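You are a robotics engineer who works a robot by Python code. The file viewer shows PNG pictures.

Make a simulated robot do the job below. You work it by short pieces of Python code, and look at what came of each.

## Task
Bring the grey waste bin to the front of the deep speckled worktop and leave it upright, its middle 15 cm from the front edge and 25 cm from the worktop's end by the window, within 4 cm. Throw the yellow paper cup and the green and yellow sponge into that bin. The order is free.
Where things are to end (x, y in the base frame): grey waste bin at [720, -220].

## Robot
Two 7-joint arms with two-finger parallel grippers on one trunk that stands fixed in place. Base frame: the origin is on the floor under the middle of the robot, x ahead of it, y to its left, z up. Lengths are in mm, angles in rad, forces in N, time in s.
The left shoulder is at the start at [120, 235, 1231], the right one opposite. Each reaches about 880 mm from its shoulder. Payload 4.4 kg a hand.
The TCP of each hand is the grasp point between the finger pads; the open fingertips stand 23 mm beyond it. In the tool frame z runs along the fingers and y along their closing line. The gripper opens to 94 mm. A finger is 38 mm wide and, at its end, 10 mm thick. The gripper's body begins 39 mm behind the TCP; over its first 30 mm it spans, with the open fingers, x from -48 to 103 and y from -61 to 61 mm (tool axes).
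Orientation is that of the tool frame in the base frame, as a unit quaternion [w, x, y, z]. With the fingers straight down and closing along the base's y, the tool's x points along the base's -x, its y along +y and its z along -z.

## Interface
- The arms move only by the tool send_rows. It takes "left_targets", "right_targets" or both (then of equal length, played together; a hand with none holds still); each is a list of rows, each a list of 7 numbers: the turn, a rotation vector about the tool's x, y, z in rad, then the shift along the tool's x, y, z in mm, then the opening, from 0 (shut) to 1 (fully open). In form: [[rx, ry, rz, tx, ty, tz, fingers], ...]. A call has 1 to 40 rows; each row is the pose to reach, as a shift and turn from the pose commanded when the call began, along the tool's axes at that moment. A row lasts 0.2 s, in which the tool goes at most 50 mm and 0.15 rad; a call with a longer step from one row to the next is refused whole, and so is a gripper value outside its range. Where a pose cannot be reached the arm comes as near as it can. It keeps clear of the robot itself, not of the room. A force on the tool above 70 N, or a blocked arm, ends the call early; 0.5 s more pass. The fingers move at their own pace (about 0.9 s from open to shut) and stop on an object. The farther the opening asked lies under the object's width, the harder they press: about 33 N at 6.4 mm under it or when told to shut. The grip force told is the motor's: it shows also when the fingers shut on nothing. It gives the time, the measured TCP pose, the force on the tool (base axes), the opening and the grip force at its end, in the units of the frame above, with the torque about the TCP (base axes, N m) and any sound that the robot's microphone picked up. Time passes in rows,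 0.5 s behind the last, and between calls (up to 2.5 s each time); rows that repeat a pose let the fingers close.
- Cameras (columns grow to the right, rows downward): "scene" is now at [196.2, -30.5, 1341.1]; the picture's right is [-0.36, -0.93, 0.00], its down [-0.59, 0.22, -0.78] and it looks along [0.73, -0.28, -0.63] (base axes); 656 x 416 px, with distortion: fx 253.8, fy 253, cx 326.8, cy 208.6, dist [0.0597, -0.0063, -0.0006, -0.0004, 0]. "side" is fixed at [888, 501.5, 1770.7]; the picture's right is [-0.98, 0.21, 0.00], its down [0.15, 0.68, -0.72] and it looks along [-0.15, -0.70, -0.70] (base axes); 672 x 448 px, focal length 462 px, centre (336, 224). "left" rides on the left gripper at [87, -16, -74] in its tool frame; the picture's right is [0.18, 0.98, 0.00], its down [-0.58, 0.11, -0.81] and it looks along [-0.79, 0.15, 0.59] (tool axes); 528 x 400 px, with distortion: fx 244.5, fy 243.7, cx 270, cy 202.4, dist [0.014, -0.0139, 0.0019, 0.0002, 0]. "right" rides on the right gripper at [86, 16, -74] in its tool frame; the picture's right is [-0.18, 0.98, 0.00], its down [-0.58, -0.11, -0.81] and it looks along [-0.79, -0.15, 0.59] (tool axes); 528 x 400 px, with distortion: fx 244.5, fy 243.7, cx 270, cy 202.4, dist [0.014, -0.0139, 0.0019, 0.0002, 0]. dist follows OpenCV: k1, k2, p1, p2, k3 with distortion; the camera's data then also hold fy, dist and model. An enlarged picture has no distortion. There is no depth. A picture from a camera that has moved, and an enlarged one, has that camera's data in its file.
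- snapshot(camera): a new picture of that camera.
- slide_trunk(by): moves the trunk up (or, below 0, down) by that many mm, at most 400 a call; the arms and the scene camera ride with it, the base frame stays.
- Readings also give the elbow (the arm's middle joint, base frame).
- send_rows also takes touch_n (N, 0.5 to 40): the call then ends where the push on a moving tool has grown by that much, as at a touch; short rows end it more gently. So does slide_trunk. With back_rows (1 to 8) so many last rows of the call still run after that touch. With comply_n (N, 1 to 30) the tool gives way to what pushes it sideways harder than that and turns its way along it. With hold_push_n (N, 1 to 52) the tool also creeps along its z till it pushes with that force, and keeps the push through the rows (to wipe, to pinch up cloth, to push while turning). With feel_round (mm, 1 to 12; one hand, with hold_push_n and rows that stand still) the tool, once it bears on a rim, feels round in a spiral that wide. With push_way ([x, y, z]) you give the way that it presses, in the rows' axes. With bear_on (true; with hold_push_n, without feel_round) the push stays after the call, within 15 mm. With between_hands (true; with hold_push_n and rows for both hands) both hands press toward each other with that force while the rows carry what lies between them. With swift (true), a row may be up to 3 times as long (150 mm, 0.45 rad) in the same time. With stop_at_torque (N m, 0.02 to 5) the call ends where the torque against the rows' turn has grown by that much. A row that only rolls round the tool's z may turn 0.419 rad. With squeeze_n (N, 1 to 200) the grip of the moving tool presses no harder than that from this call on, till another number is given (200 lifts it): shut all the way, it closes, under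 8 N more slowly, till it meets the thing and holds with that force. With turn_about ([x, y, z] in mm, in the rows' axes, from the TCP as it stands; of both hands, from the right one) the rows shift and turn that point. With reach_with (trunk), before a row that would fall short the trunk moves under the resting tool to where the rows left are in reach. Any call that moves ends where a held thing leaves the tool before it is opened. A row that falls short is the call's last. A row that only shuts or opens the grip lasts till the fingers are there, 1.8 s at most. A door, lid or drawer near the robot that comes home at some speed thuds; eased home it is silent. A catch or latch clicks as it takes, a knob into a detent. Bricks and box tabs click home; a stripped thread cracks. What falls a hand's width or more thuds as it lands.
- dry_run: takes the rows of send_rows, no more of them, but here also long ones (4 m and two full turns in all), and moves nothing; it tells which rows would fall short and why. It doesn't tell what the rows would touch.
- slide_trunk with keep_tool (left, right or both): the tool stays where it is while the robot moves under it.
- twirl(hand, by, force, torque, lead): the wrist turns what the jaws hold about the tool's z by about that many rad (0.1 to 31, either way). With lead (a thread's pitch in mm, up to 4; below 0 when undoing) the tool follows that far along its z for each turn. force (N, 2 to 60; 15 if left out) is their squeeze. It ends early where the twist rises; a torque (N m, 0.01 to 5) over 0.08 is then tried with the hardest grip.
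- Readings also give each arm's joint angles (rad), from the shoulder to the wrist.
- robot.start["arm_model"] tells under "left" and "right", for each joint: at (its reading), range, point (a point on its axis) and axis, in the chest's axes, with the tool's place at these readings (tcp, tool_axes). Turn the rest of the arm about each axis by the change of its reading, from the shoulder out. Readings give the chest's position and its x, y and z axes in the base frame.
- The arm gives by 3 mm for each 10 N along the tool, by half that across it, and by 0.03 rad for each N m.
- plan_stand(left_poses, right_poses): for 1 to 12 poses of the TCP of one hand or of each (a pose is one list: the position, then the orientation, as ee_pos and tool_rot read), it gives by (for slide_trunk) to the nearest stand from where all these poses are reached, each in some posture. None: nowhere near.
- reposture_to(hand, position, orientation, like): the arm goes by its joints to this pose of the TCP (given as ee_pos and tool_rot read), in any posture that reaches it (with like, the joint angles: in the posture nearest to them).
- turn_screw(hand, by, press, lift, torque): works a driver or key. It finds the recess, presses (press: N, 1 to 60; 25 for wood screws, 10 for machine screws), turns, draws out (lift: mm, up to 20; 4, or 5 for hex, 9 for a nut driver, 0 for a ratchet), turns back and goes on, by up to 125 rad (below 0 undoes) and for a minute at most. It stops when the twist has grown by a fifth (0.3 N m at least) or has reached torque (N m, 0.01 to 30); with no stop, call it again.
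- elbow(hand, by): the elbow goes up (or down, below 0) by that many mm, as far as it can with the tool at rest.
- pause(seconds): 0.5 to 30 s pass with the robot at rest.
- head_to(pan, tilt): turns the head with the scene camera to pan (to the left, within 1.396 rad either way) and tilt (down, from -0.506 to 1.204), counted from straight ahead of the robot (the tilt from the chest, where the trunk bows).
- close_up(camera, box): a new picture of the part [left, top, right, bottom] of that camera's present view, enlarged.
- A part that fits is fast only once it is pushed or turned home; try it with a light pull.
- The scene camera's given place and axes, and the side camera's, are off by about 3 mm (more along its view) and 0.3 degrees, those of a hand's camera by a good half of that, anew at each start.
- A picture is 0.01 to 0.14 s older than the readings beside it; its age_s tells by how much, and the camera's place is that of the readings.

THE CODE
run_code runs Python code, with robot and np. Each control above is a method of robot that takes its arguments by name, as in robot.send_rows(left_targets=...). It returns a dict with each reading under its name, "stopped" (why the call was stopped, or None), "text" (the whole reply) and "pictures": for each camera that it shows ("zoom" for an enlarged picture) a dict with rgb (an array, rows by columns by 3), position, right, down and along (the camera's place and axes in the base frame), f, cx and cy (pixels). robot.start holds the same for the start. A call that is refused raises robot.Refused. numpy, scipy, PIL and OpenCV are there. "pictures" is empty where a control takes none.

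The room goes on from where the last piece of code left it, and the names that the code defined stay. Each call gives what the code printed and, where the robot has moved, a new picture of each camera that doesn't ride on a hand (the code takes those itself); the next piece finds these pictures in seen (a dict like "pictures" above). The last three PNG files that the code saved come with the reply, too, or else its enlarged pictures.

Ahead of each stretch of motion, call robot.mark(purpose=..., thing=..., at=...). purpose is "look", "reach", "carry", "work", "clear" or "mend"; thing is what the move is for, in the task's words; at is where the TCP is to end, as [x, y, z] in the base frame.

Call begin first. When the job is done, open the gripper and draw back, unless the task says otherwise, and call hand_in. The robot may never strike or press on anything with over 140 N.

Request:
begin()

```text
The code runs in /workdir/runs/start0.
time: 0.0
left_ee_pos: [530.1, 9.2, 1406.7]
left_tool_rot: [-0.001, -0.001, 1.0, 0.0]
left_force: [0.4, 0.1, 0.2]
left_moment: [0.0, 0.01, -0.01]
left_grip_width: 94.3
left_grip_force: 0.0
left_joint angles: [2.136, 0.742, -1.009, 1.471, -1.11, 2.005, -1.763]
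left_elbow: [443.2, 307.9, 1410.1]
right_ee_pos: [435.7, -396.9, 1334.7]
right_tool_rot: [0.0, 0.0, 1.0, 0.0]
right_force: [0.3, 0.6, -0.2]
right_moment: [0.03, 0.0, 0.0]
right_grip_width: 94.0
right_grip_force: 0.1
right_joint angles: [1.471, 1.78, -0.62, 1.974, 2.117, -2.011, 0.763]
right_elbow: [198.5, -587.9, 1336.8]
trunk travel left (down, up): [-215.0, 173.0]
chest position: [76.4, 0.2, 1205.7]
chest axes: [[0.9841, 0.0, -0.1776], [0.0, 1.0, 0.0], [0.1776, 0.0, 0.9841]]
head pan, tilt: [-0.365, 0.681]
at 0 s; pictures: scene, side
```

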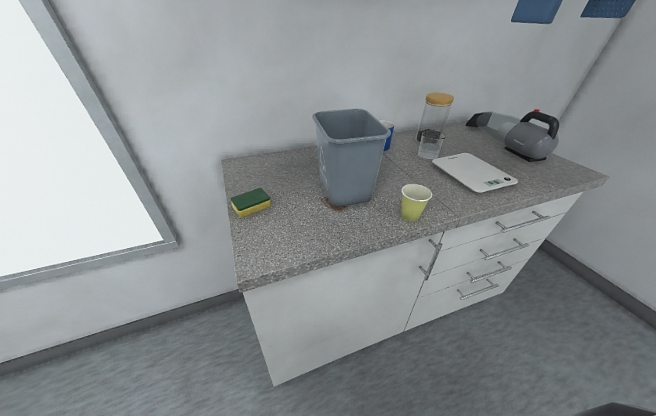

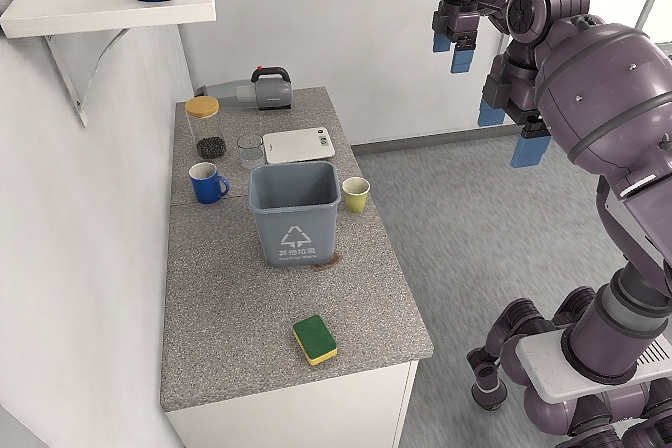

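```python
print(robot.start.keys())
for k,p in robot.start['pictures'].items():
    print(k,{a:b for a,b in p.items() if a!='rgb'})
print(robot.start['arm_model'])
a=robot.close_up(camera='scene',box=[290,90,450,230])
b=robot.close_up(camera='side',box=[230,145,390,285])
c=robot.close_up(camera='side',box=[275,300,355,380])
for r in (a,b,c):
    print(r['text']); print({x:y for x,y in r['pictures']['zoom'].items() if x!='rgb'}, r['pictures']['zoom']['rgb'].shape)
```

```text
dict_keys(['stopped', 'text', 'time', 'left_ee_pos', 'left_tool_rot', 'left_force', 'left_moment', 'left_grip_width', 'left_grip_force', 'left_joint angles', 'left_elbow', 'right_ee_pos', 'right_tool_rot', 'right_force', 'right_moment', 'right_grip_width', 'right_grip_force', 'right_joint angles', 'right_elbow', 'trunk travel left (down, up)', 'chest position', 'chest axes', 'head pan, tilt', 'pictures', 'arm_model'])
scene {'position': array([ 196.2,  -30.5, 1341.1]), 'right': array([-0.356 , -0.9345,  0.    ]), 'down': array([-0.5885,  0.2242, -0.7768]), 'along': array([ 0.7259, -0.2765, -0.6297]), 'f': 253.8, 'cx': 326.8, 'cy': 208.6, 'fy': 253.0, 'dist': array([ 0.0597, -0.0063, -0.0006, -0.0004,  0.    ]), 'model': 'radial', 'age_s': 0.1}
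right {'position': array([ 349.7, -381.2, 1409.3]), 'right': array([1.855e-01, 9.827e-01, 9.000e-04]), 'down': array([ 0.5811, -0.1104,  0.8063]), 'along': array([ 0.7924, -0.149 , -0.5915]), 'f': 244.5, 'cx': 270.0, 'cy': 202.4, 'fy': 243.7, 'dist': array([ 0.014 , -0.0139,  0.0019,  0.0002,  0.    ]), 'model': 'radial', 'age_s': 0.12}
left {'position': array([ 442.2,   -6.7, 1481. ]), 'right': array([-1.844e-01,  9.828e-01, -7.000e-04]), 'down': array([0.5817, 0.1097, 0.8059]), 'along': array([ 0.7922,  0.1483, -0.5921]), 'f': 244.5, 'cx': 270.0, 'cy': 202.4, 'fy': 243.7, 'dist': array([ 0.014 , -0.0139,  0.0019,  0.0002,  0.    ]), 'model': 'radial', 'age_s': 0.11}
side {'position': array([ 888. ,  501.5, 1770.7]), 'right': array([-0.977 ,  0.2132,  0.    ]), 'down': array([ 0.149 ,  0.6828, -0.7152]), 'along': array([-0.1525, -0.6988, -0.6989]), 'f': 462.3, 'cx': 336.0, 'cy': 224.0, 'age_s': 0.102}
{'left': {'at': [2.13576, 0.74246, -1.0081, 1.47061, -1.10968, 2.00626, -1.76331], 'range': [[-1.15192, 2.96706], [-0.40143, 2.56563], [-2.56563, 2.56563], [0.03491, 2.51327], [-2.86234, 2.86234], [-2.00713, 2.00713], [-3.00197, 3.00197]], 'point': [[20.0, 170.8, 0.0], [38.5, 234.9, 32.0], [124.2, 264.8, 98.2], [324.9, 305.3, 264.8], [359.5, 218.3, 331.6], [382.2, 9.2, 436.5], [392.0, 9.2, 382.4]], 'axis': [[0.0, -0.9553, -0.2955], [-0.5354, -0.2496, 0.8069], [-0.7633, -0.2661, -0.5887], [0.6458, -0.2856, -0.7081], [-0.0965, 0.8895, -0.4467], [0.9657, 0.1924, 0.1746], [-0.178, 0.0007, 0.984]], 'slides': [False, False, False, False, False, False, False], 'tcp': [411.1, 9.1, 277.1], 'tool_axes': [[-0.984, -0.0011, -0.178], [-0.001, 1.0, -0.0008], [0.178, -0.0007, -0.984]]}, 'right': {'at': [1.47079, 1.78093, -0.61924, 1.97432, 2.11708, -2.00992, 0.76253], 'range': [[-1.15192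, 2.96706], [-0.40143, 2.56563], [-2.56563, 2.56563], [0.03491, 2.51327], [-2.86234, 2.86234], [-2.00713, 2.00713], [-3.00197, 3.00197]], 'point': [[20.0, -170.8, 0.0], [41.7, -239.0, 18.8], [51.8, -346.1, 50.9], [96.0, -587.6, 148.1], [169.7, -542.9, 224.3], [303.3, -396.0, 350.0], [313.1, -396.0, 295.8]], 'axis': [[0.0, -0.9553, 0.2955], [-0.0999, -0.294, -0.9506], [0.0894, -0.9541, 0.2858], [-0.749, 0.1247, 0.6507], [0.5686, 0.625, 0.5348], [0.6796, -0.7232, 0.1227], [0.1777, 0.0, -0.9841]], 'slides': [False, False, False, False, False, False, False], 'tcp': [332.1, -396.0, 190.5], 'tool_axes': [[-0.9841, 0.0002, -0.1777], [0.0002, 1.0, 0.0001], [0.1777, 0.0, -0.9841]]}}
3.01 times; it has an f, cx and cy of its own
{'position': array([ 196.2,  -30.5, 1341.1]), 'right': array([-0.356 , -0.9345,  0.    ]), 'down': array([-0.5885,  0.2242, -0.7768]), 'along': array([ 0.7259, -0.2765, -0.6297]), 'f': 764.9, 'cx': 200.0, 'cy': 353.4, 'age_s': 0.1} (418, 656, 3)
3.20 times; it has an f, cx and cy of its own
{'position': array([ 888. ,  501.5, 1770.7]), 'right': array([-0.977 ,  0.2132,  0.    ]), 'down': array([ 0.149 ,  0.6828, -0.7152]), 'along': array([-0.1525, -0.6988, -0.6989]), 'f': 1479.3, 'cx': 419.2, 'cy': 252.8, 'age_s': 0.102} (448, 672, 3)
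5.60 times; it has an f, cx and cy of its own
{'position': array([ 888. ,  501.5, 1770.7]), 'right': array([-0.977 ,  0.2132,  0.    ]), 'down': array([ 0.149 ,  0.6828, -0.7152]), 'along': array([-0.1525, -0.6988, -0.6989]), 'f': 2588.8, 'cx': 453.6, 'cy': -425.6, 'age_s': 0.102} (448, 672, 3)
at 0 s; pictures: 002_zoom.png, 003_zoom.png, 004_zoom.png
```

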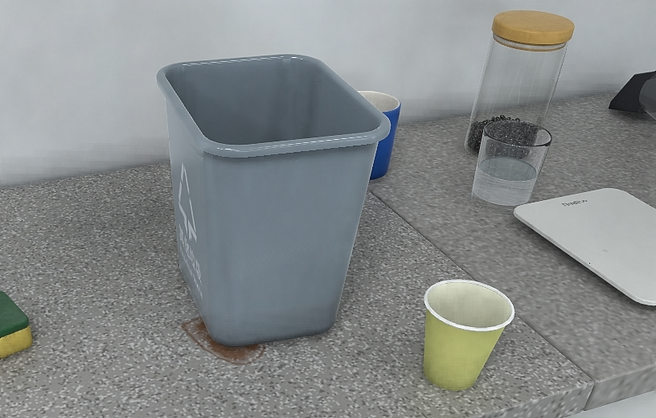

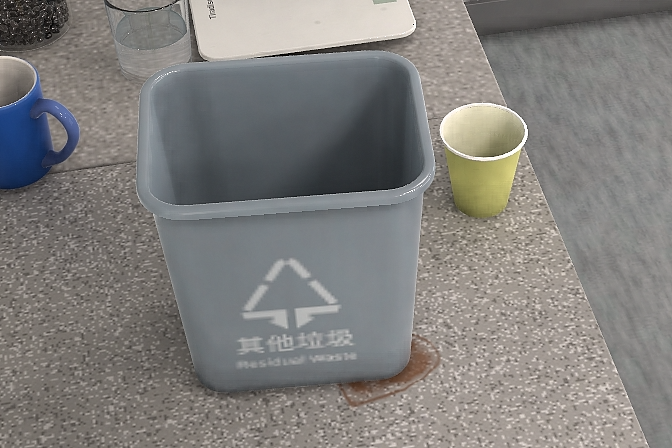

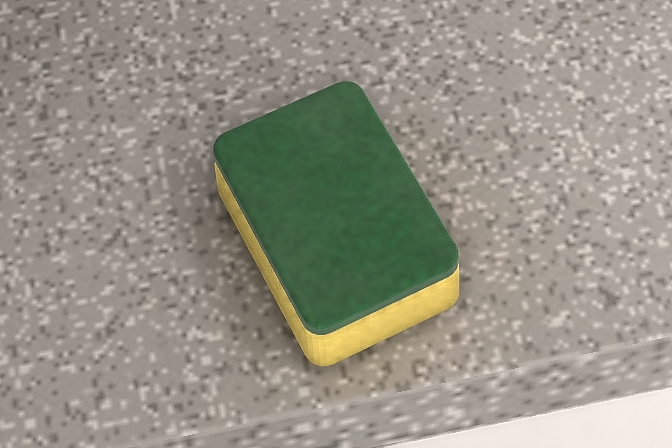

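```python
import cv2
from PIL import Image
from scipy.spatial.transform import Rotation as Rot
def ray(p,u,v):
    f=p['f']; fy=p.get('fy',f)
    if 'dist' in p:
        K=np.array([[f,0,p['cx']],[0,fy,p['cy']],[0,0,1]])
        x,y=cv2.undistortPoints(np.array([[[u,v]]],float),K,np.array(p['dist']))[0,0]
    else:
        x=(u-p['cx'])/f; y=(v-p['cy'])/fy
    d=x*p['right']+y*p['down']+p['along']
    return np.array(p['position'],float), d/np.linalg.norm(d)
def onz(p,u,v,z):
    o,d=ray(p,u,v); return o+d*(z-o[2])/d[2]
def tri(*obs):
    A=np.zeros((3,3));B=np.zeros(3);rs=[]
    for p,u,v in obs:
        o,d=ray(p,u,v);M=np.eye(3)-np.outer(d,d);A+=M;B+=M@o;rs.append((o,M))
    X=np.linalg.solve(A,B)
    return X.round(1),[round(float(np.linalg.norm(M@(X-o))),1) for o,M in rs]
def proj(p,X):
    X=np.atleast_2d(X)-p['position']
    x=X@p['right']/(X@p['along']);y=X@p['down']/(X@p['along'])
    if 'dist' in p:
        k1,k2,p1,p2,k3=p['dist'];r2=x*x+y*y;s=1+k1*r2+k2*r2*r2+k3*r2**3
        x,y=x*s+2*p1*x*y+p2*(r2+2*x*x),y*s+p1*(r2+2*y*y)+2*p2*x*y
    return np.c_[p['f']*x+p['cx'],p.get('fy',p['f'])*y+p['cy']]
def zoom(cam,box):
    return robot.close_up(camera=cam,box=box)['pictures']['zoom']
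def save(p,name,s=1):
    im=p['rgb'] if isinstance(p,dict) else p
    im=np.array(im,dtype=np.uint8)
    if s!=1: im=cv2.resize(im,None,fx=s,fy=s,interpolation=cv2.INTER_CUBIC)
    Image.fromarray(im).save(name)
S0=robot.start['pictures']
za=a['pictures']['zoom'];zb=b['pictures']['zoom'];zc=c['pictures']['zoom']
print(tri((S0['scene'],237,283),(S0['side'],433,347)))
print(tri((S0['scene'],222,159),(S0['side'],160,404)))
print(tri((S0['scene'],609,177),(S0['side'],325,87)))
save(S0['left'],'l.png',2);save(S0['right'],'r.png',2)
zd=zoom('scene',[215,170,295,235]);save(zd,'d.png',1.5)
```

```text
(array([567.2,  29.6, 876.6]), [3.2, 3.2])
(array([1142.1,   30.1,  879.2]), [2.3, 2.3])
(array([  568.4, -1171.4,   867.3]), [4.0, 4.0])
at 0 s; pictures: l.png, r.png, d.png
```

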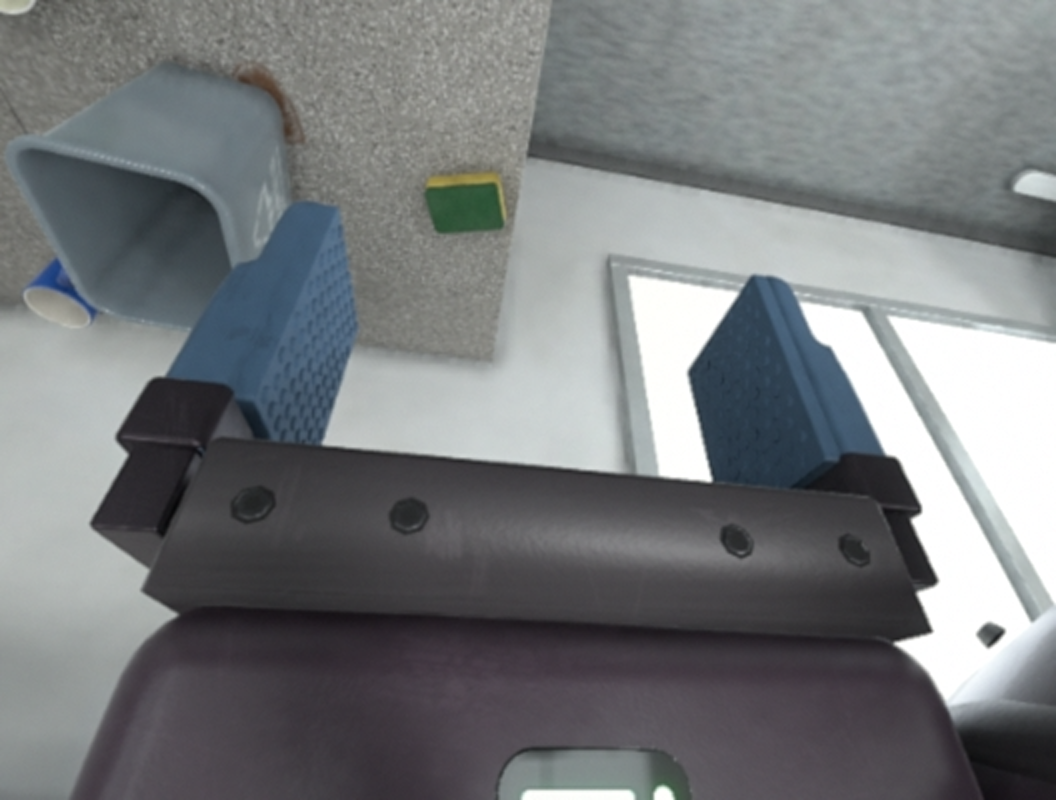

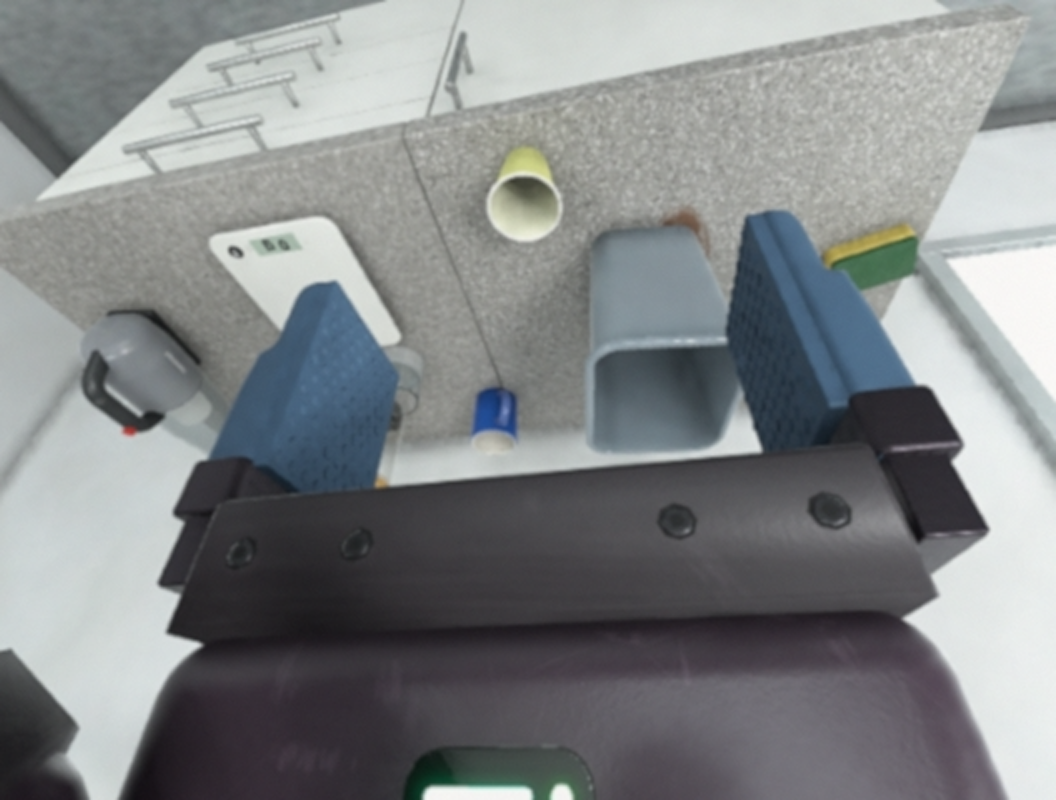

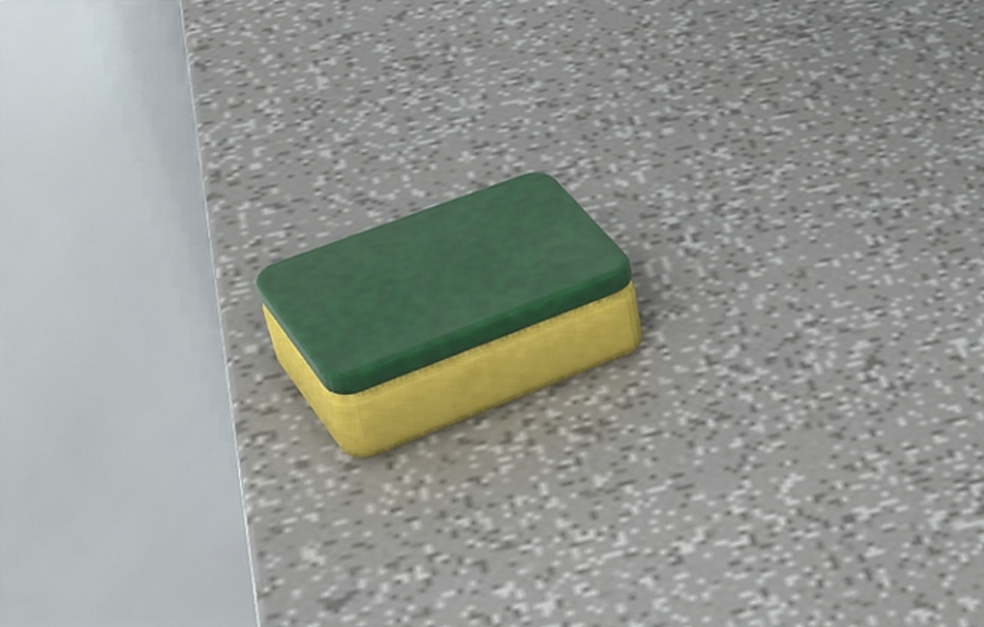

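```python
# sponge top corners (rounded): zd displayed at 1.5
sd=[(260,275),(541,172),(631,260),(340,380)]
sc=[(316,331),(213,142),(353,81),(460,262)]
for (u,v),(u2,v2) in zip(sd,sc): print('sponge',tri((zd,u/1.5,v/1.5),(zc,u2,v2)))
print('sp bottom',tri((zd,357/1.5,457/1.5),(zc,459,303)))
print('cup rim',tri((za,469,305),(zb,484,131)),tri((za,469,305),(zb,484,131),(S0['right'],524/2,206/2)))
for (u,v),(u2,v2) in zip([(160,70),(308,56),(387,127),(217,151)],[(148,207),(150,72),(410,55),(428,188)]):
    print('bin',tri((za,u,v),(zb,u2,v2)))
ze=zoom('scene',[300,100,400,160]);save(ze,'e.png',1.5)
zf=zoom('side',[240,150,350,225]);save(zf,'f.png',1.5)
zg=zoom('scene',[385,175,450,230]);save(zg,'g.png',1.5)
```

```text
sponge (array([833.9,  16.5, 908.5]), [0.1, 0.1])
sponge (array([858.6, -70.6, 908.9]), [0.7, 0.7])
sponge (array([800.4, -87.1, 909.8]), [0.1, 0.1])
sponge (array([ 7.760e+02, -3.000e-01,  9.078e+02]), [0.0, 0.0])
sp bottom (array([7.764e+02, 6.000e-01, 8.795e+02]), [0.3, 0.3])
cup rim (array([ 623.6, -446.7,  953.9]), [2.2, 2.2]) (array([ 623.3, -448.1,  952.8]), [2.6, 2.2, 1.2])
bin (array([ 910.1, -261.7, 1088.5]), [1.3, 1.3])
bin (array([ 895.9, -414.3, 1088. ]), [0.5, 0.5])
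bin (array([ 701.4, -386. , 1093.3]), [0.7, 0.7])
bin (array([ 719.2, -243.8, 1087. ]), [0.2, 0.2])
at 0 s; pictures: e.png, f.png, g.png
```

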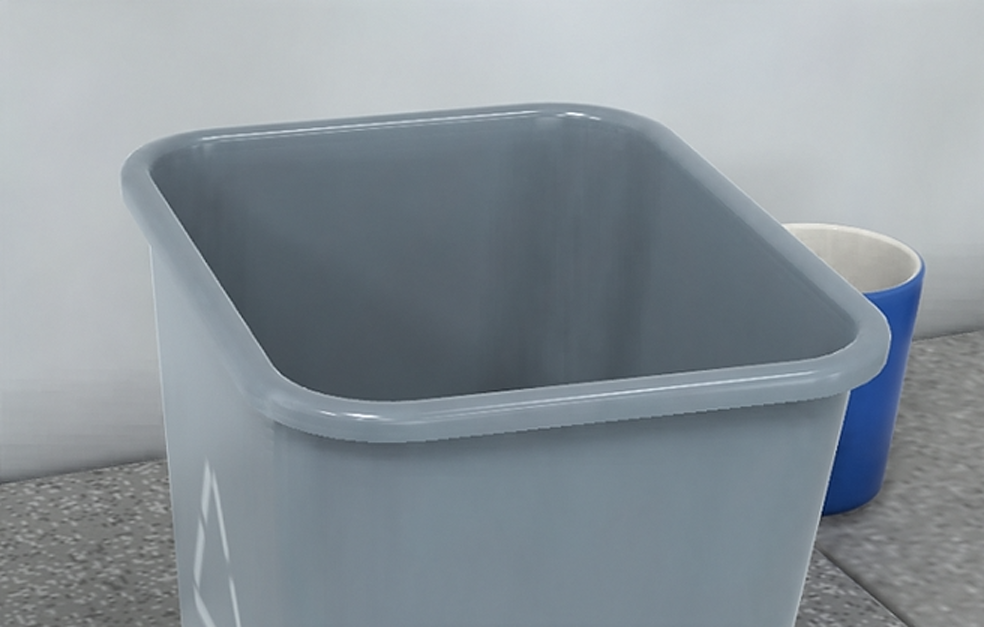

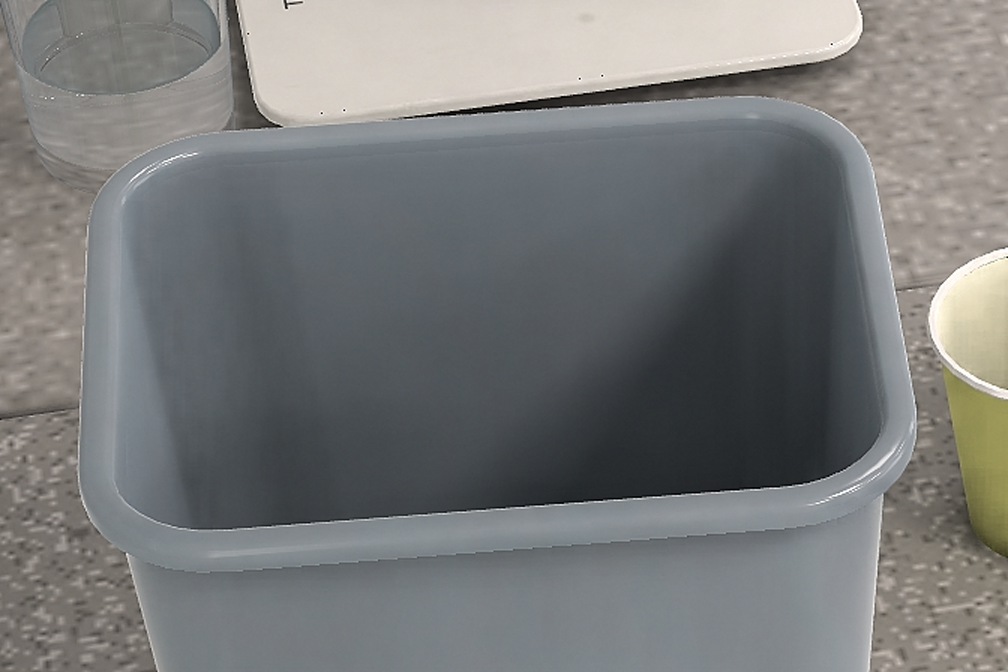

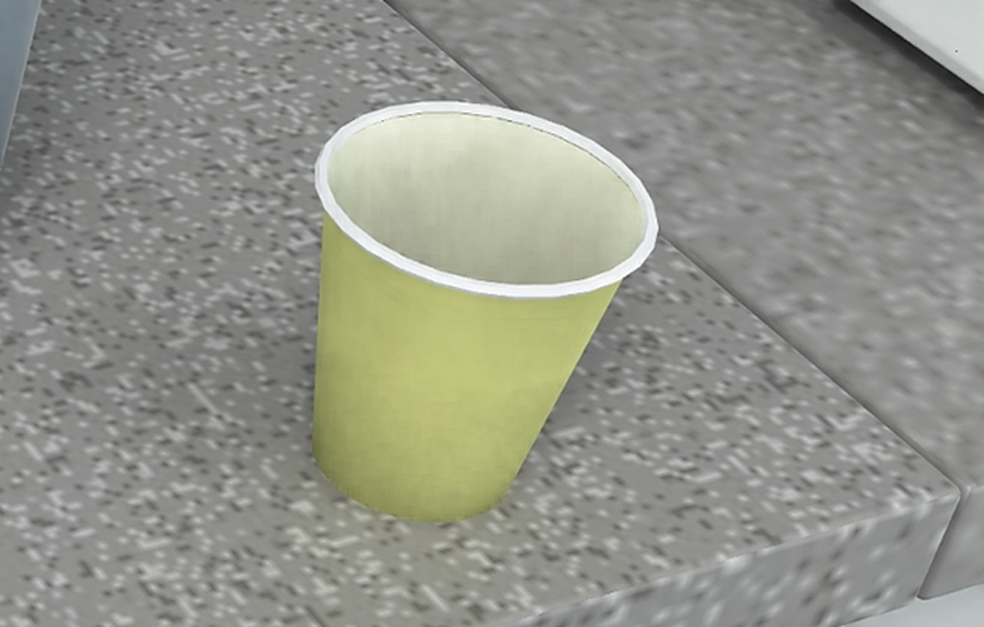

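```python
from scipy.optimize import least_squares
# rim tube centre line points
pe=[(137,180),(165,242),(210,315),(255,385),(310,414),(390,421),(500,411),(650,395),(790,381),(850,362),(872,330),(820,272),(740,205),(670,145),(620,117),(550,110),(400,121),(250,133),(170,148)]
pf=[(102,230),(99,350),(97,470),(130,528),(200,551),(400,536),(600,522),(790,507),(870,477),(898,420),(876,280),(856,165),(815,122),(750,107),(500,125),(300,139),(200,147),(130,178)]
def sdf(P,c,th,a,b,r):
    q=(P[:,:2]-c)@np.array([[np.cos(th),-np.sin(th)],[np.sin(th),np.cos(th)]])
    d=np.abs(q)-[a-r,b-r]
    return np.linalg.norm(np.maximum(d,0),axis=1)+np.minimum(d.max(1),0)-r
def res(x):
    P=np.array([onz(ze,u/1.5,v/1.5,x[6]) for u,v in pe]+[onz(zf,u/1.5,v/1.5,x[6]) for u,v in pf])
    return sdf(P,x[:2],*x[2:6])
s=least_squares(res,[806,-326,-0.1,105,80,30,1088]);print(s.x.round(3),s.fun.round(1))
binfit=s.x
pg=[(321,180),(350,130),(440,107),(540,124),(620,169),(651,225),(620,271),(530,291),(430,274),(350,228)]
pb=[(441,127),(455,110),(484,103),(512,110),(527,131),(514,151),(484,159),(453,149)]
def res2(x):
    P=np.array([onz(zg,u/1.5,v/1.5,x[3]) for u,v in pg]+[onz(zb,u,v,x[3]) for u,v in pb])
    return np.linalg.norm(P[:,:2]-x[:2],axis=1)-x[2]
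s=least_squares(res2,[623,-447,38,953]);print(s.x.round(1),s.fun.round(1))
for uv in [(315,455),(370,503),(440,521),(495,505)]: print(onz(zg,uv[0]/1.5,uv[1]/1.5,877).round(1))
for uv in [(205,386),(300,386),(395,377),(410,360)]: print('binbot',onz(zb,*uv,877).round(1))
for uv in [(181,268),(208,335),(230,347),(320,334),(335,320)]: print('binbot',onz(za,*uv,877).round(1))
zh=zoom('right',[225,60,305,130]);save(zh,'h.png',1.5)
zi=zoom('left',[0,20,170,180]);save(zi,'i.png',1.5)
zj=zoom('side',[300,240,360,280]);save(zj,'j.png',1.5)
```

```text
[ 8.070700e+02 -3.263540e+02 -1.110000e-01  1.020210e+02  8.145300e+01
  3.347300e+01  1.087816e+03] [-1.2  1.4  1.4  1.4  2.4  1.   1.1  1.5  2.3 -0.4 -1.2 -0.  -1.  -1.5
  0.7  0.6  1.4  2.3 -0.1 -0.6 -1.2 -2.  -1.1  0.1 -0.7 -0.7 -1.3 -1.7
 -2.5 -2.3 -1.9  0.9  2.   0.7  0.1  0.1 -0. ]
[ 622.7 -446.9   37.   954.4] [ 2.3  0.4 -1.5 -3.4 -3.9 -2.5 -0.9  0.8  2.1  2.4  2.   3.5  4.1  2.7
 -0.9 -3.3 -2.5 -1.6]
[ 630.1 -419.9  877. ]
[ 610.1 -422.1  877. ]
[ 598.6 -434.1  877. ]
[ 598.7 -450.   877. ]
binbot [ 890.8 -280.8  877. ]
binbot [ 817.3 -264.8  877. ]
binbot [ 742. -258.  877.]
binbot [ 726.5 -273.1  877. ]
binbot [ 880.4 -268.4  877. ]
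binbot [ 755.5 -252.   877. ]
binbot [ 730.  -265.1  877. ]
binbot [ 717.3 -356.7  877. ]
binbot [ 732.7 -382.   877. ]
at 0 s; pictures: h.png, i.png, j.png
```

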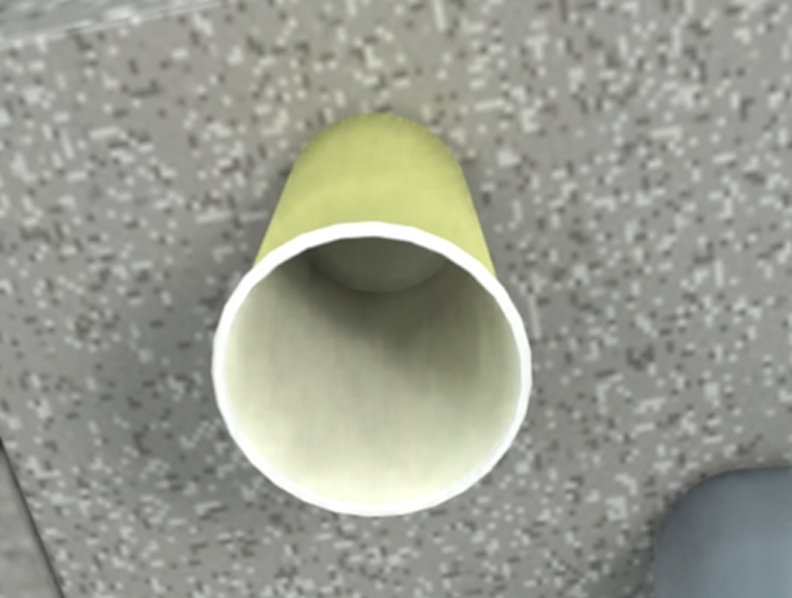

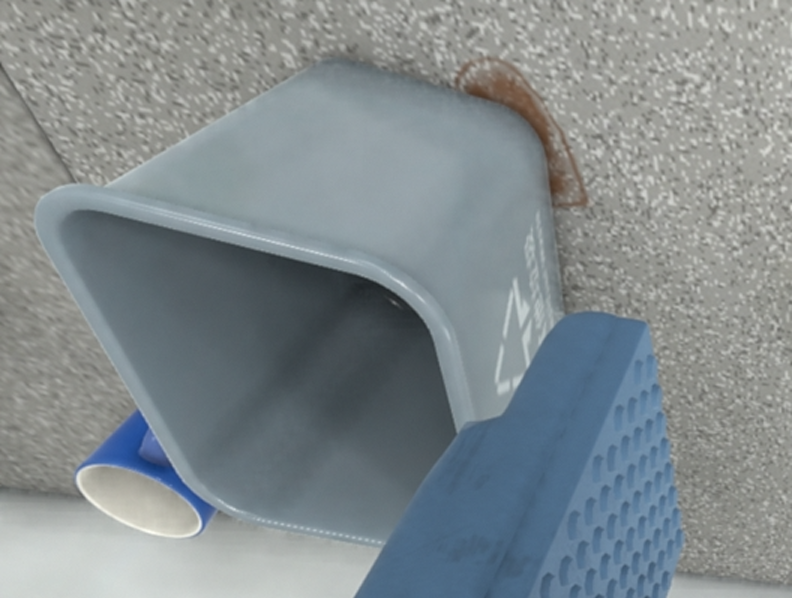

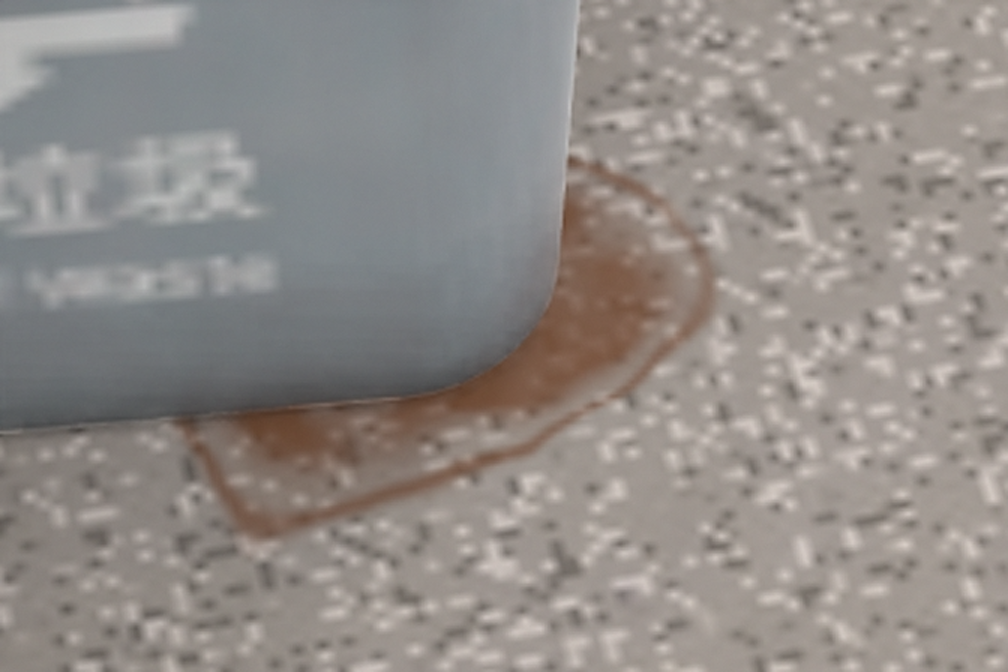

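```python
def Rdown(yaw=0,tilt=0):
    # fingers down, yaw about base z, tilt about tool y
    R0=np.array([[-1,0,0],[0,1,0],[0,0,-1.]])
    return Rot.from_euler('z',yaw)*Rot.from_matrix(R0)*Rot.from_euler('y',tilt)
def q(R): x=R.as_quat(); return [float(x[3]),*map(float,x[:3])]
def Rq(w): return Rot.from_quat([w[1],w[2],w[3],w[0]])
def pose(p,R): return [*map(float,p),*q(R)]
yb=-0.111
Rb=Rdown(yb)
ys=np.arctan2(0.277,0.961)-np.pi/2
Rs=Rdown(ys); print(Rs.as_matrix().round(2))
RP=[pose([798,-407,1150],Rb),pose([798,-407,1068],Rb),pose([711,-301,1110],Rb),pose([623,-447,935],Rb),pose([720,-220,1190],Rb),pose([720,-220,1080],Rb)]
LP=[pose([817,-35,902],Rs),pose([800,-35,1150],Rs),pose([720,-220,1150],Rs),pose([720,-220,1080],Rs)]
print(robot.plan_stand(right_poses=RP)['text'])
for l in LP: print(robot.plan_stand(left_poses=[l])['text'])
print(robot.plan_stand(left_poses=LP)['text'])
for t in (-0.2,-0.35):
    Rs2=Rdown(ys,t);print(Rs2.as_matrix()[:,2])
    for p in ([817,-35,902],[800,-35,1150],[720,-220,1150],[720,-220,1080]): print(t,p,robot.plan_stand(left_poses=[pose(p,Rs2)])['text'])
```

```text
[[-0.28  0.96  0.  ]
 [ 0.96  0.28  0.  ]
 [ 0.    0.   -1.  ]]
by: -200.0
by: -200.0
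by: -200.0
by: None
by: -200.0
by: None
[ 0.05502453 -0.19089737 -0.98006658]
-0.2 [817, -35, 902] by: -200.0
-0.2 [800, -35, 1150] by: -200.0
-0.2 [720, -220, 1150] by: -200.0
-0.2 [720, -220, 1080] by: -200.0
[ 0.09497082 -0.32948361 -0.93937271]
-0.35 [817, -35, 902] by: -200.0
-0.35 [800, -35, 1150] by: -200.0
-0.35 [720, -220, 1150] by: -100.0
-0.35 [720, -220, 1080] by: -200.0
at 0 s; pictures: scene, side
```

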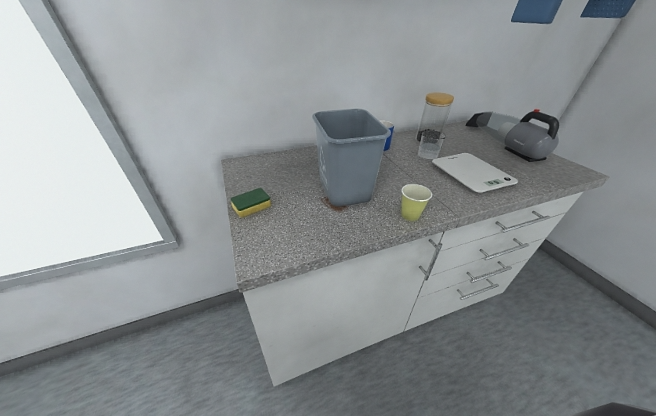

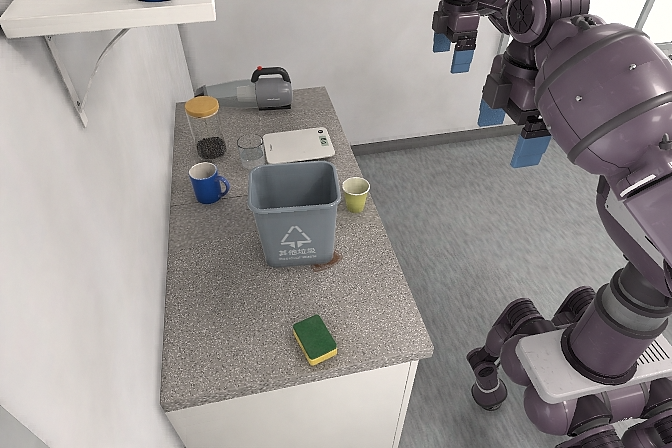

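```python
for r_ in RP: print(r_[:3],robot.plan_stand(right_poses=[r_])['text'])
for x in (740,770,820,840,870,900): print(x,robot.plan_stand(right_poses=[pose([x,-407,1150],Rb)])['text'],robot.plan_stand(right_poses=[pose([x,-407,1070],Rb)])['text'],robot.plan_stand(left_poses=[pose([x,-35,902],Rs)])['text'])
def relrows(p0,R0,poses):
    rows=[]
    for p,R,g in poses:
        rows.append([*map(float,(R0.inv()*R).as_rotvec()),*map(float,R0.inv().apply(np.array(p,float)-p0)),float(g)])
    return rows
st=robot.start
print(robot.dry_run(right_targets=relrows(np.array(st['right_ee_pos']),Rq(st['right_tool_rot']),[([798,-407,1150],Rb,1),([798,-407,1068],Rb,1),([711,-301,1100],Rb,1)]))['text'])
```

```text
[798.0, -407.0, 1150.0] by: -200.0
[798.0, -407.0, 1068.0] by: -200.0
[711.0, -301.0, 1110.0] by: -100.0
[623.0, -447.0, 935.0] by: 0.0
[720.0, -220.0, 1190.0] by: -100.0
[720.0, -220.0, 1080.0] by: -100.0
740 by: -100.0 by: -100.0 by: -200.0
770 by: -200.0 by: -200.0 by: -200.0
820 by: -200.0 by: -200.0 by: -200.0
840 by: -200.0 by: -200.0 by: -200.0
870 by: None by: -200.0 by: -200.0
900 by: None by: None by: -200.0
every row is in reach
at 0 s; pictures: scene, side
```

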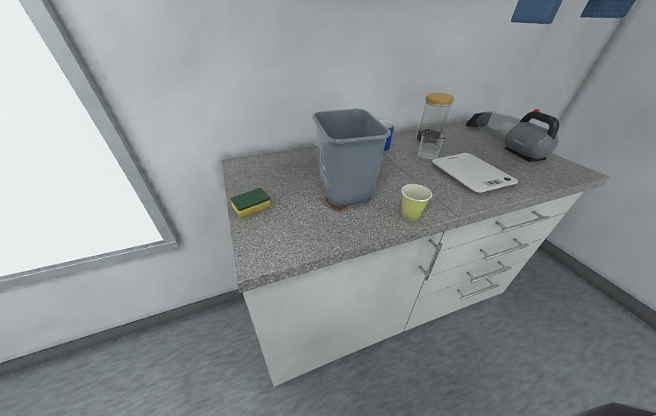

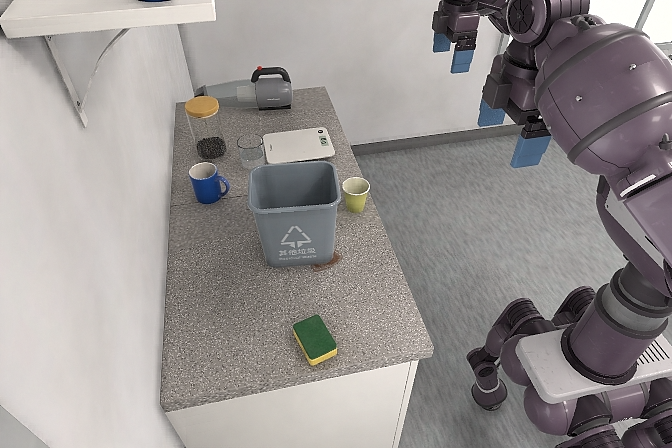

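```python
for t in (0,-0.2,-0.35):
    Rs2=Rdown(ys,t)
    print(t,robot.dry_run(left_targets=relrows(np.array(st['left_ee_pos']),Rq(st['left_tool_rot']),[([800,0,1050],Rs2,1),([817,-35,902],Rs2,1),([780,-20,1150],Rs2,1),([720,-220,1150],Rs2,1)]))['text'])
```

```text
0 left hand would fall short: row 1, 2, 3, 4 (row 1: joint 7 at its end (1 is at the shoulder); short by 151.0 mm and 0.436 rad; the last pose is in reach with the trunk moved by -150.0 mm; with reach_with the robot looks for a place from which the rows are in reach)
-0.2 left hand would fall short: row 1, 2, 3, 4 (row 1: joint 7 at its end (1 is at the shoulder); short by 145.0 mm and 0.436 rad; the last pose is in reach with the trunk moved by -100.0 mm; with reach_with the robot looks for a place from which the rows are in reach)
-0.35 left hand would fall short: row 1, 2, 3, 4 (row 1: joint 7 at its end (1 is at the shoulder); short by 140.0 mm and 0.419 rad; the last pose is in reach with the trunk moved by -100.0 mm; with reach_with the robot looks for a place from which the rows are in reach)
at 0 s; pictures: scene, side
```

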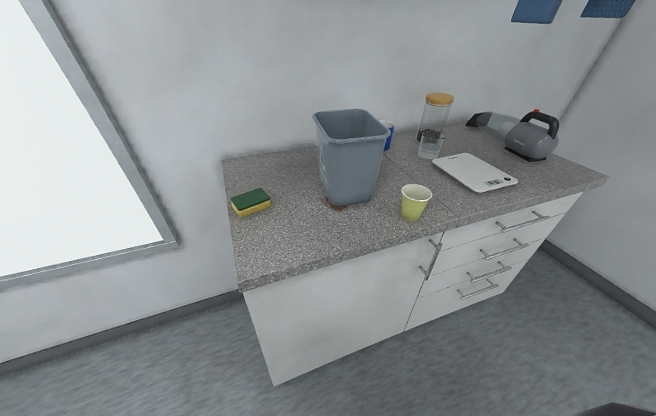

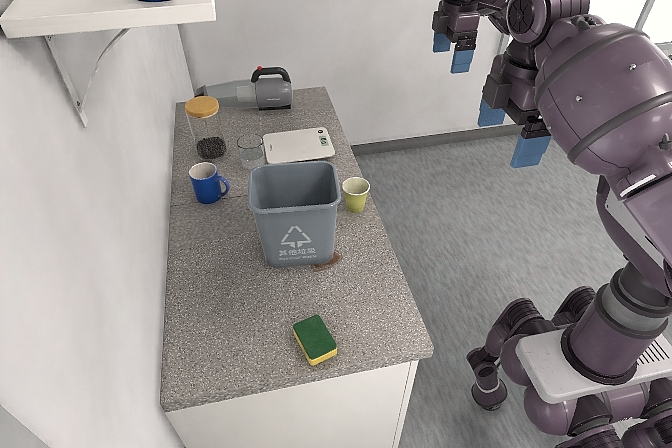

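```python
ys2=ys+np.pi
for t in (0,0.2,0.35):
    Rs2=Rdown(ys2,t); print(Rs2.as_matrix()[:,2].round(2))
    print(t,robot.dry_run(left_targets=relrows(np.array(st['left_ee_pos']),Rq(st['left_tool_rot']),[([700,0,1050],Rs2,1),([817,-35,902],Rs2,1)]))['text'])
print(robot.dry_run(right_targets=relrows(np.array(st['right_ee_pos']),Rq(st['right_tool_rot']),[([700,-100,1150],Rs,1),([817,-35,902],Rs,1)]))['text'])
```

```text
[ 0.  0. -1.]
0 left hand would fall short: row 2 (row 2: the arm is stretched; short by 54.0 mm and 0.0 rad; the last pose is in reach with the trunk moved by -150.0 mm; with reach_with the robot looks for a place from which the rows are in reach)
[ 0.06 -0.19 -0.98]
0.2 left hand would fall short: row 2 (row 2: the arm is stretched; short by 31.0 mm and 0.0 rad; the last pose is in reach with the trunk moved by -100.0 mm; with reach_with the robot looks for a place from which the rows are in reach)
[ 0.09 -0.33 -0.94]
0.35 left hand would fall short: row 2 (row 2: the arm is stretched; short by 16.0 mm and 0.0 rad; the last pose is in reach with the trunk moved by -100.0 mm; with reach_with the robot looks for a place from which the rows are in reach)
right hand would fall short: row 2 (row 2: the arm is stretched; short by 32.0 mm and 0.0 rad; the last pose is in reach with the trunk moved by -100.0 mm; with reach_with the robot looks for a place from which the rows are in reach)
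at 0 s; pictures: scene, side
```

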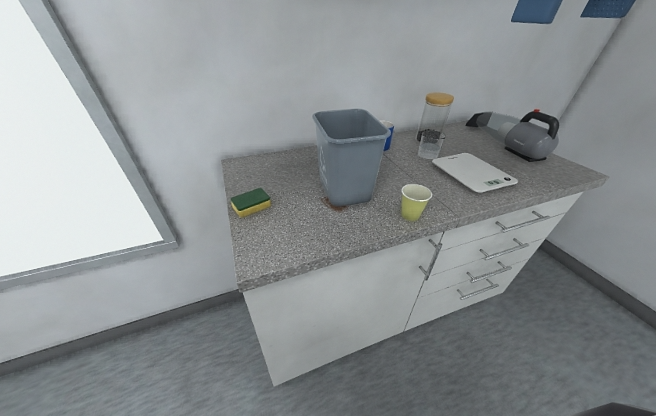

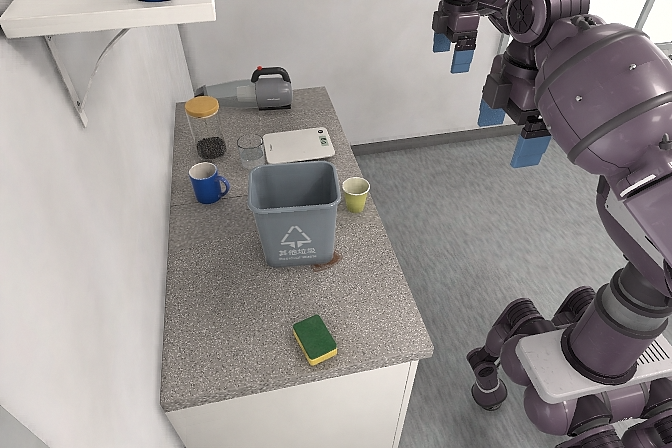

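```python
from scipy.spatial.transform import Slerp
from scipy.interpolate import PchipInterpolator
cmd={h:[np.array(st[h+'_ee_pos'],float),Rq(st[h+'_tool_rot']),1.0] for h in ('left','right')}
def sync(r):
    for h in cmd: cmd[h][0]=np.array(r[h+'_ee_pos'],float);cmd[h][1]=Rq(r[h+'_tool_rot'])
def path(h,wps,vmax=42,wmax=0.13,n=None):
    W=[tuple(cmd[h])]+list(wps)
    P=np.array([w[0] for w in W],float);Rs_=Rot.concatenate([w[1] for w in W]);G=[w[2] for w in W]
    d=[max(np.linalg.norm(P[i+1]-P[i])/vmax,(Rs_[i].inv()*Rs_[i+1]).magnitude()/wmax,1e-3) for i in range(len(W)-1)]
    T=np.r_[0,np.cumsum(d)];fp=PchipInterpolator(T,P);fr=Slerp(T,Rs_)
    N=n or max(2,int(np.ceil(T[-1])))
    while True:
        k=np.arange(N);w=np.minimum(1,np.minimum((k+0.8)/2.5,(N-k-0.4)/3));s=np.clip(np.cumsum(w)/w.sum()*T[-1],0,T[-1])
        pp=fp(np.r_[0,s]);rr=fr(np.r_[0,s])
        if n or (np.linalg.norm(np.diff(pp,axis=0),axis=1).max()<=min(49,vmax*1.12) and (rr[:-1].inv()*rr[1:]).magnitude().max()<=min(.147,wmax*1.1)):break
        N+=1
    return [(pp[i+1],rr[i+1],float(np.interp(s[i],T,G))) for i in range(N)]
def show(r,hs=('left','right')):
    print('t',r['time'],'stopped',r['stopped'])
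    for h in hs: print(h,*[f"{k}={np.round(r[h+'_'+k],3).tolist()}" for k in ('ee_pos','tool_rot','force','moment','grip_width','grip_force','joint angles','elbow') if h+'_'+k in r])
    for l in r['text'].split('\n'):
        if not l.startswith(('left_','right_','time','chest axes','head')): print('  ',l)
def dry(h,ps): return robot.dry_run(**{h+'_targets':relrows(cmd[h][0],cmd[h][1],ps)})['text']
def go(h,ps,**kw):
    r=robot.send_rows(**{h+'_targets':relrows(cmd[h][0],cmd[h][1],ps)},**kw)
    cmd[h]=[np.array(ps[-1][0],float),ps[-1][1],ps[-1][2]]
    if r['stopped']: cmd[h][0]=np.array(r[h+'_ee_pos'],float);cmd[h][1]=Rq(r[h+'_tool_rot'])
    show(r,(h,));return r
Rsp=Rdown(ys2,0.15)
sp=np.array([817,-35,905.])
pre=sp-Rsp.as_matrix()[:,2]*100
print(pre)
for x in (810,800,790,775,760):
    ps=path('left',[([x,-15,1160],Rsp,1)])
    t=dry('left',ps);print(x,len(ps),t)
    if t.startswith('every'):break
if t.startswith('every'):
    robot.mark(purpose='reach',thing='green and yellow sponge',at=[817,-35,905])
    ps=path('left',[([x-10,-15,1160],Rsp,1)])
    r=go('left',ps)
    if not r['stopped']:
        r=robot.slide_trunk(by=-150);show(r);sync(r)
        pl=robot.snapshot(camera='left')['pictures']['left'];save(pl,'l.png',2)
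```

```text
[ 812.86108106  -20.64079026 1003.87710779]
810 16 left hand would fall short: row 16 (row 16: the arm is stretched; short by 5.0 mm and 0.017 rad; the last pose is in reach with the trunk moved by -150.0 mm; with reach_with the robot looks for a place from which the rows are in reach)
800 16 every row is in reach
t 3.6 stopped None
left ee_pos=[789.8, -16.4, 1161.0] tool_rot=[0.045, 0.796, -0.601, 0.058] force=[-0.4, -0.5, -0.2] moment=[0.0, -0.01, 0.0] grip_width=94.3 grip_force=0.0 joint angles=[1.96, 0.358, -1.539, 0.585, -1.147, 1.491, -0.674] elbow=[486.7, 184.3, 1298.6]
   left joints allow a turn about the tool's z of: [2.269, -3.665]
   trunk travel left (down, up): [-215.0, 173.0]
   chest position: [76.5, -0.1, 1205.7]
t 6.0 stopped None
left ee_pos=[788.0, -13.8, 1015.0] tool_rot=[0.043, 0.796, -0.601, 0.063] force=[0.2, 0.9, 0.0] moment=[0.0, -0.04, -0.02] grip_width=94.3 grip_force=0.1 joint angles=[2.285, 0.773, -1.218, 1.379, -1.461, 1.59, -0.162] elbow=[607.1, 301.0, 1112.5]
right ee_pos=[433.3, -395.5, 1189.0] tool_rot=[0.003, 0.001, 1.0, 0.001] force=[-0.1, -0.5, 0.4] moment=[-0.03, -0.01, 0.0] grip_width=94.0 grip_force=0.0 joint angles=[1.686, 2.519, -0.483, 2.173, 2.442, -1.766, 0.473] elbow=[129.8, -533.1, 1261.2]
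   trunk travel left (down, up): [-65.0, 323.0]
   chest position: [189.8, 0.4, 1056.8]
at 6 s; pictures: scene, side, l.png
```

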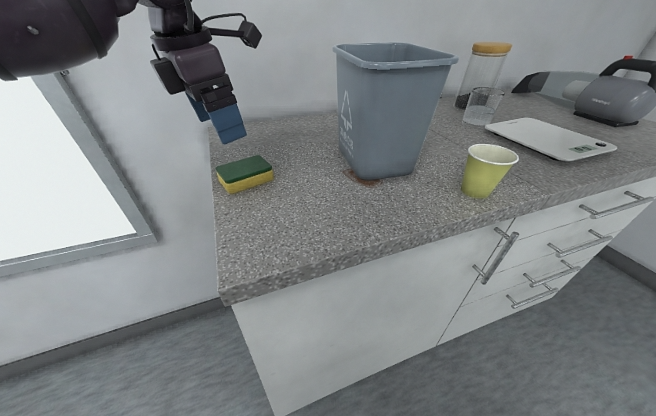

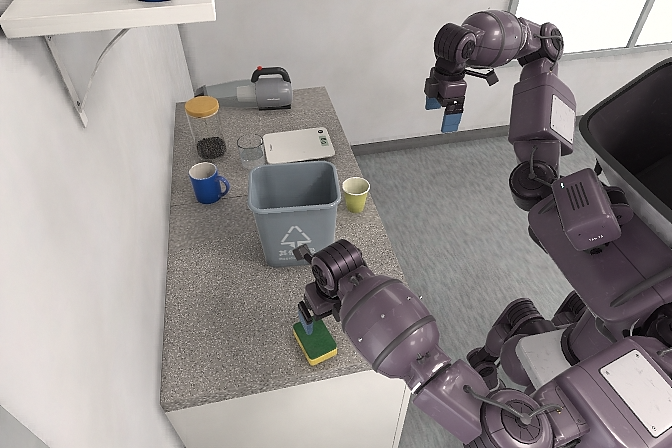

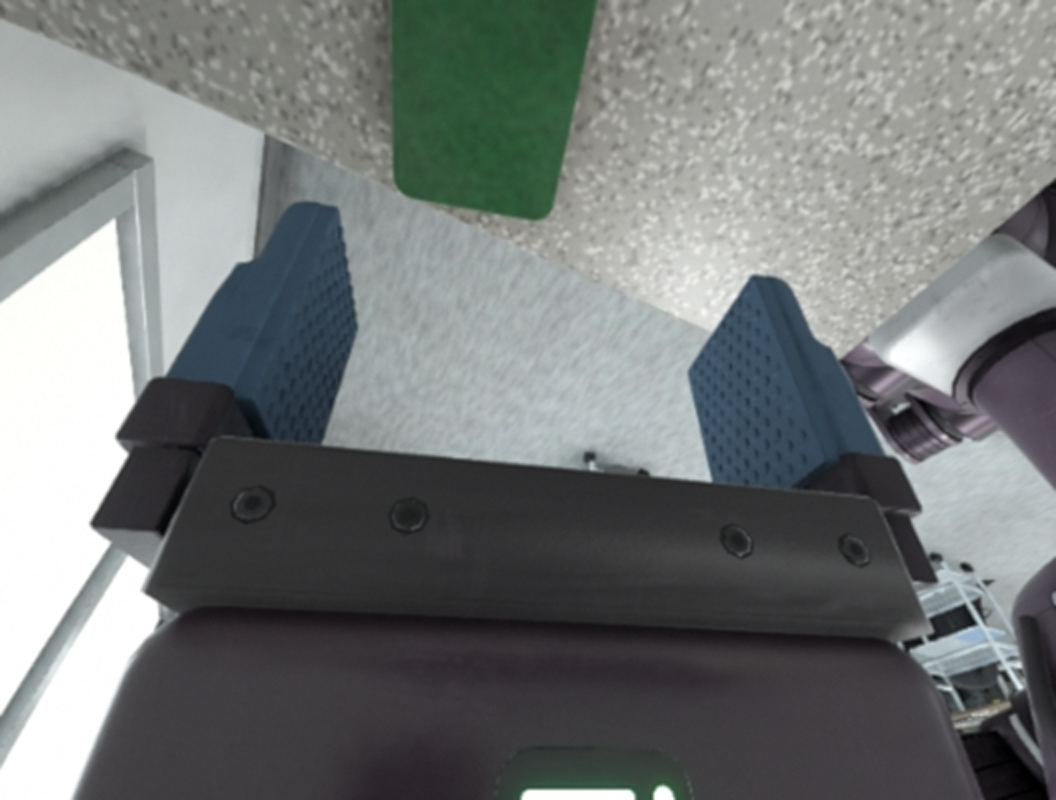

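```python
for uv in [(391,5),(393,160),(400,190),(546,216),(557,190),(596,5)]: print(onz(pl,uv[0]/2,uv[1]/2,908).round(1))
sc1=seen['scene'];print(sc1['position'])
print(dry('left',path('left',[([813,-26,965],Rsp,1),([817,-35,907],Rsp,1)])))
for yaw,t,p in [(ys2,0.15,[720,-220,1140]),(ys2,0.15,[720,-220,1085]),(ys2,0.3,[720,-220,1085]),(ys2,0.4,[795,-320,1140]),(ys2+0.5,0.4,[795,-320,1140]),(ys2+0.5,0.55,[795,-320,1140]),(ys2+0.5,0.7,[795,-320,1140])]:
    print(yaw,t,p,dry('left',[([817,-35,907],Rsp,1),([790,-60,1150],Rsp,1),(p,Rdown(yaw,t),1)]))
print(dry('right',path('right',[([798,-407,1150],Rb,1),([798,-407,1068],Rb,1),([711,-301,1100],Rb,1),([711,-301,1150],Rb,1),([623,-447,1100],Rb,1),([623,-447,935],Rb,1)])))
```

```text
[852.9 -46.1 908. ]
[840.6  -1.8 908. ]
[835.3   7.9 908. ]
[779.7  -7.8 908. ]
[780.6 -18.9 908. ]
[796.3 -74.2 908. ]
[ 339.   -30.5 1164.4]
every row is in reach
1.8514308256720426 0.15 [720, -220, 1140] every row is in reach
1.8514308256720426 0.15 [720, -220, 1085] every row is in reach
1.8514308256720426 0.3 [720, -220, 1085] every row is in reach
1.8514308256720426 0.4 [795, -320, 1140] left hand would fall short: row 3 (row 3: the arm would meet the robot's body; short by 98.0 mm and 0.105 rad; no clear posture reaches the last pose from here; with reach_with the robot looks for a place from which the rows are in reach)
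2.3514308256720424 0.4 [795, -320, 1140] left hand would fall short: row 3 (row 3: the arm would meet the robot's body; short by 85.0 mm and 0.175 rad; no clear posture reaches the last pose from here; with reach_with the robot looks for a place from which the rows are in reach)
2.3514308256720424 0.55 [795, -320, 1140] left hand would fall short: row 3 (row 3: the arm would meet the robot's body; short by 45.0 mm and 0.105 rad; no clear posture reaches the last pose from here; it does with the tool turned by [-0.367, -0.367, 0.0] rad about the base axes; with reach_with the robot looks for a place from which the rows are in reach)
2.3514308256720424 0.7 [795, -320, 1140] left hand would fall short: row 3 (row 3: the arm would meet the robot's body; short by 10.0 mm and 0.035 rad; the last pose is in reach with the trunk moved by -50.0 mm; with reach_with the robot looks for a place from which the rows are in reach)
every row is in reach
at 6 s; pictures: scene, side
```

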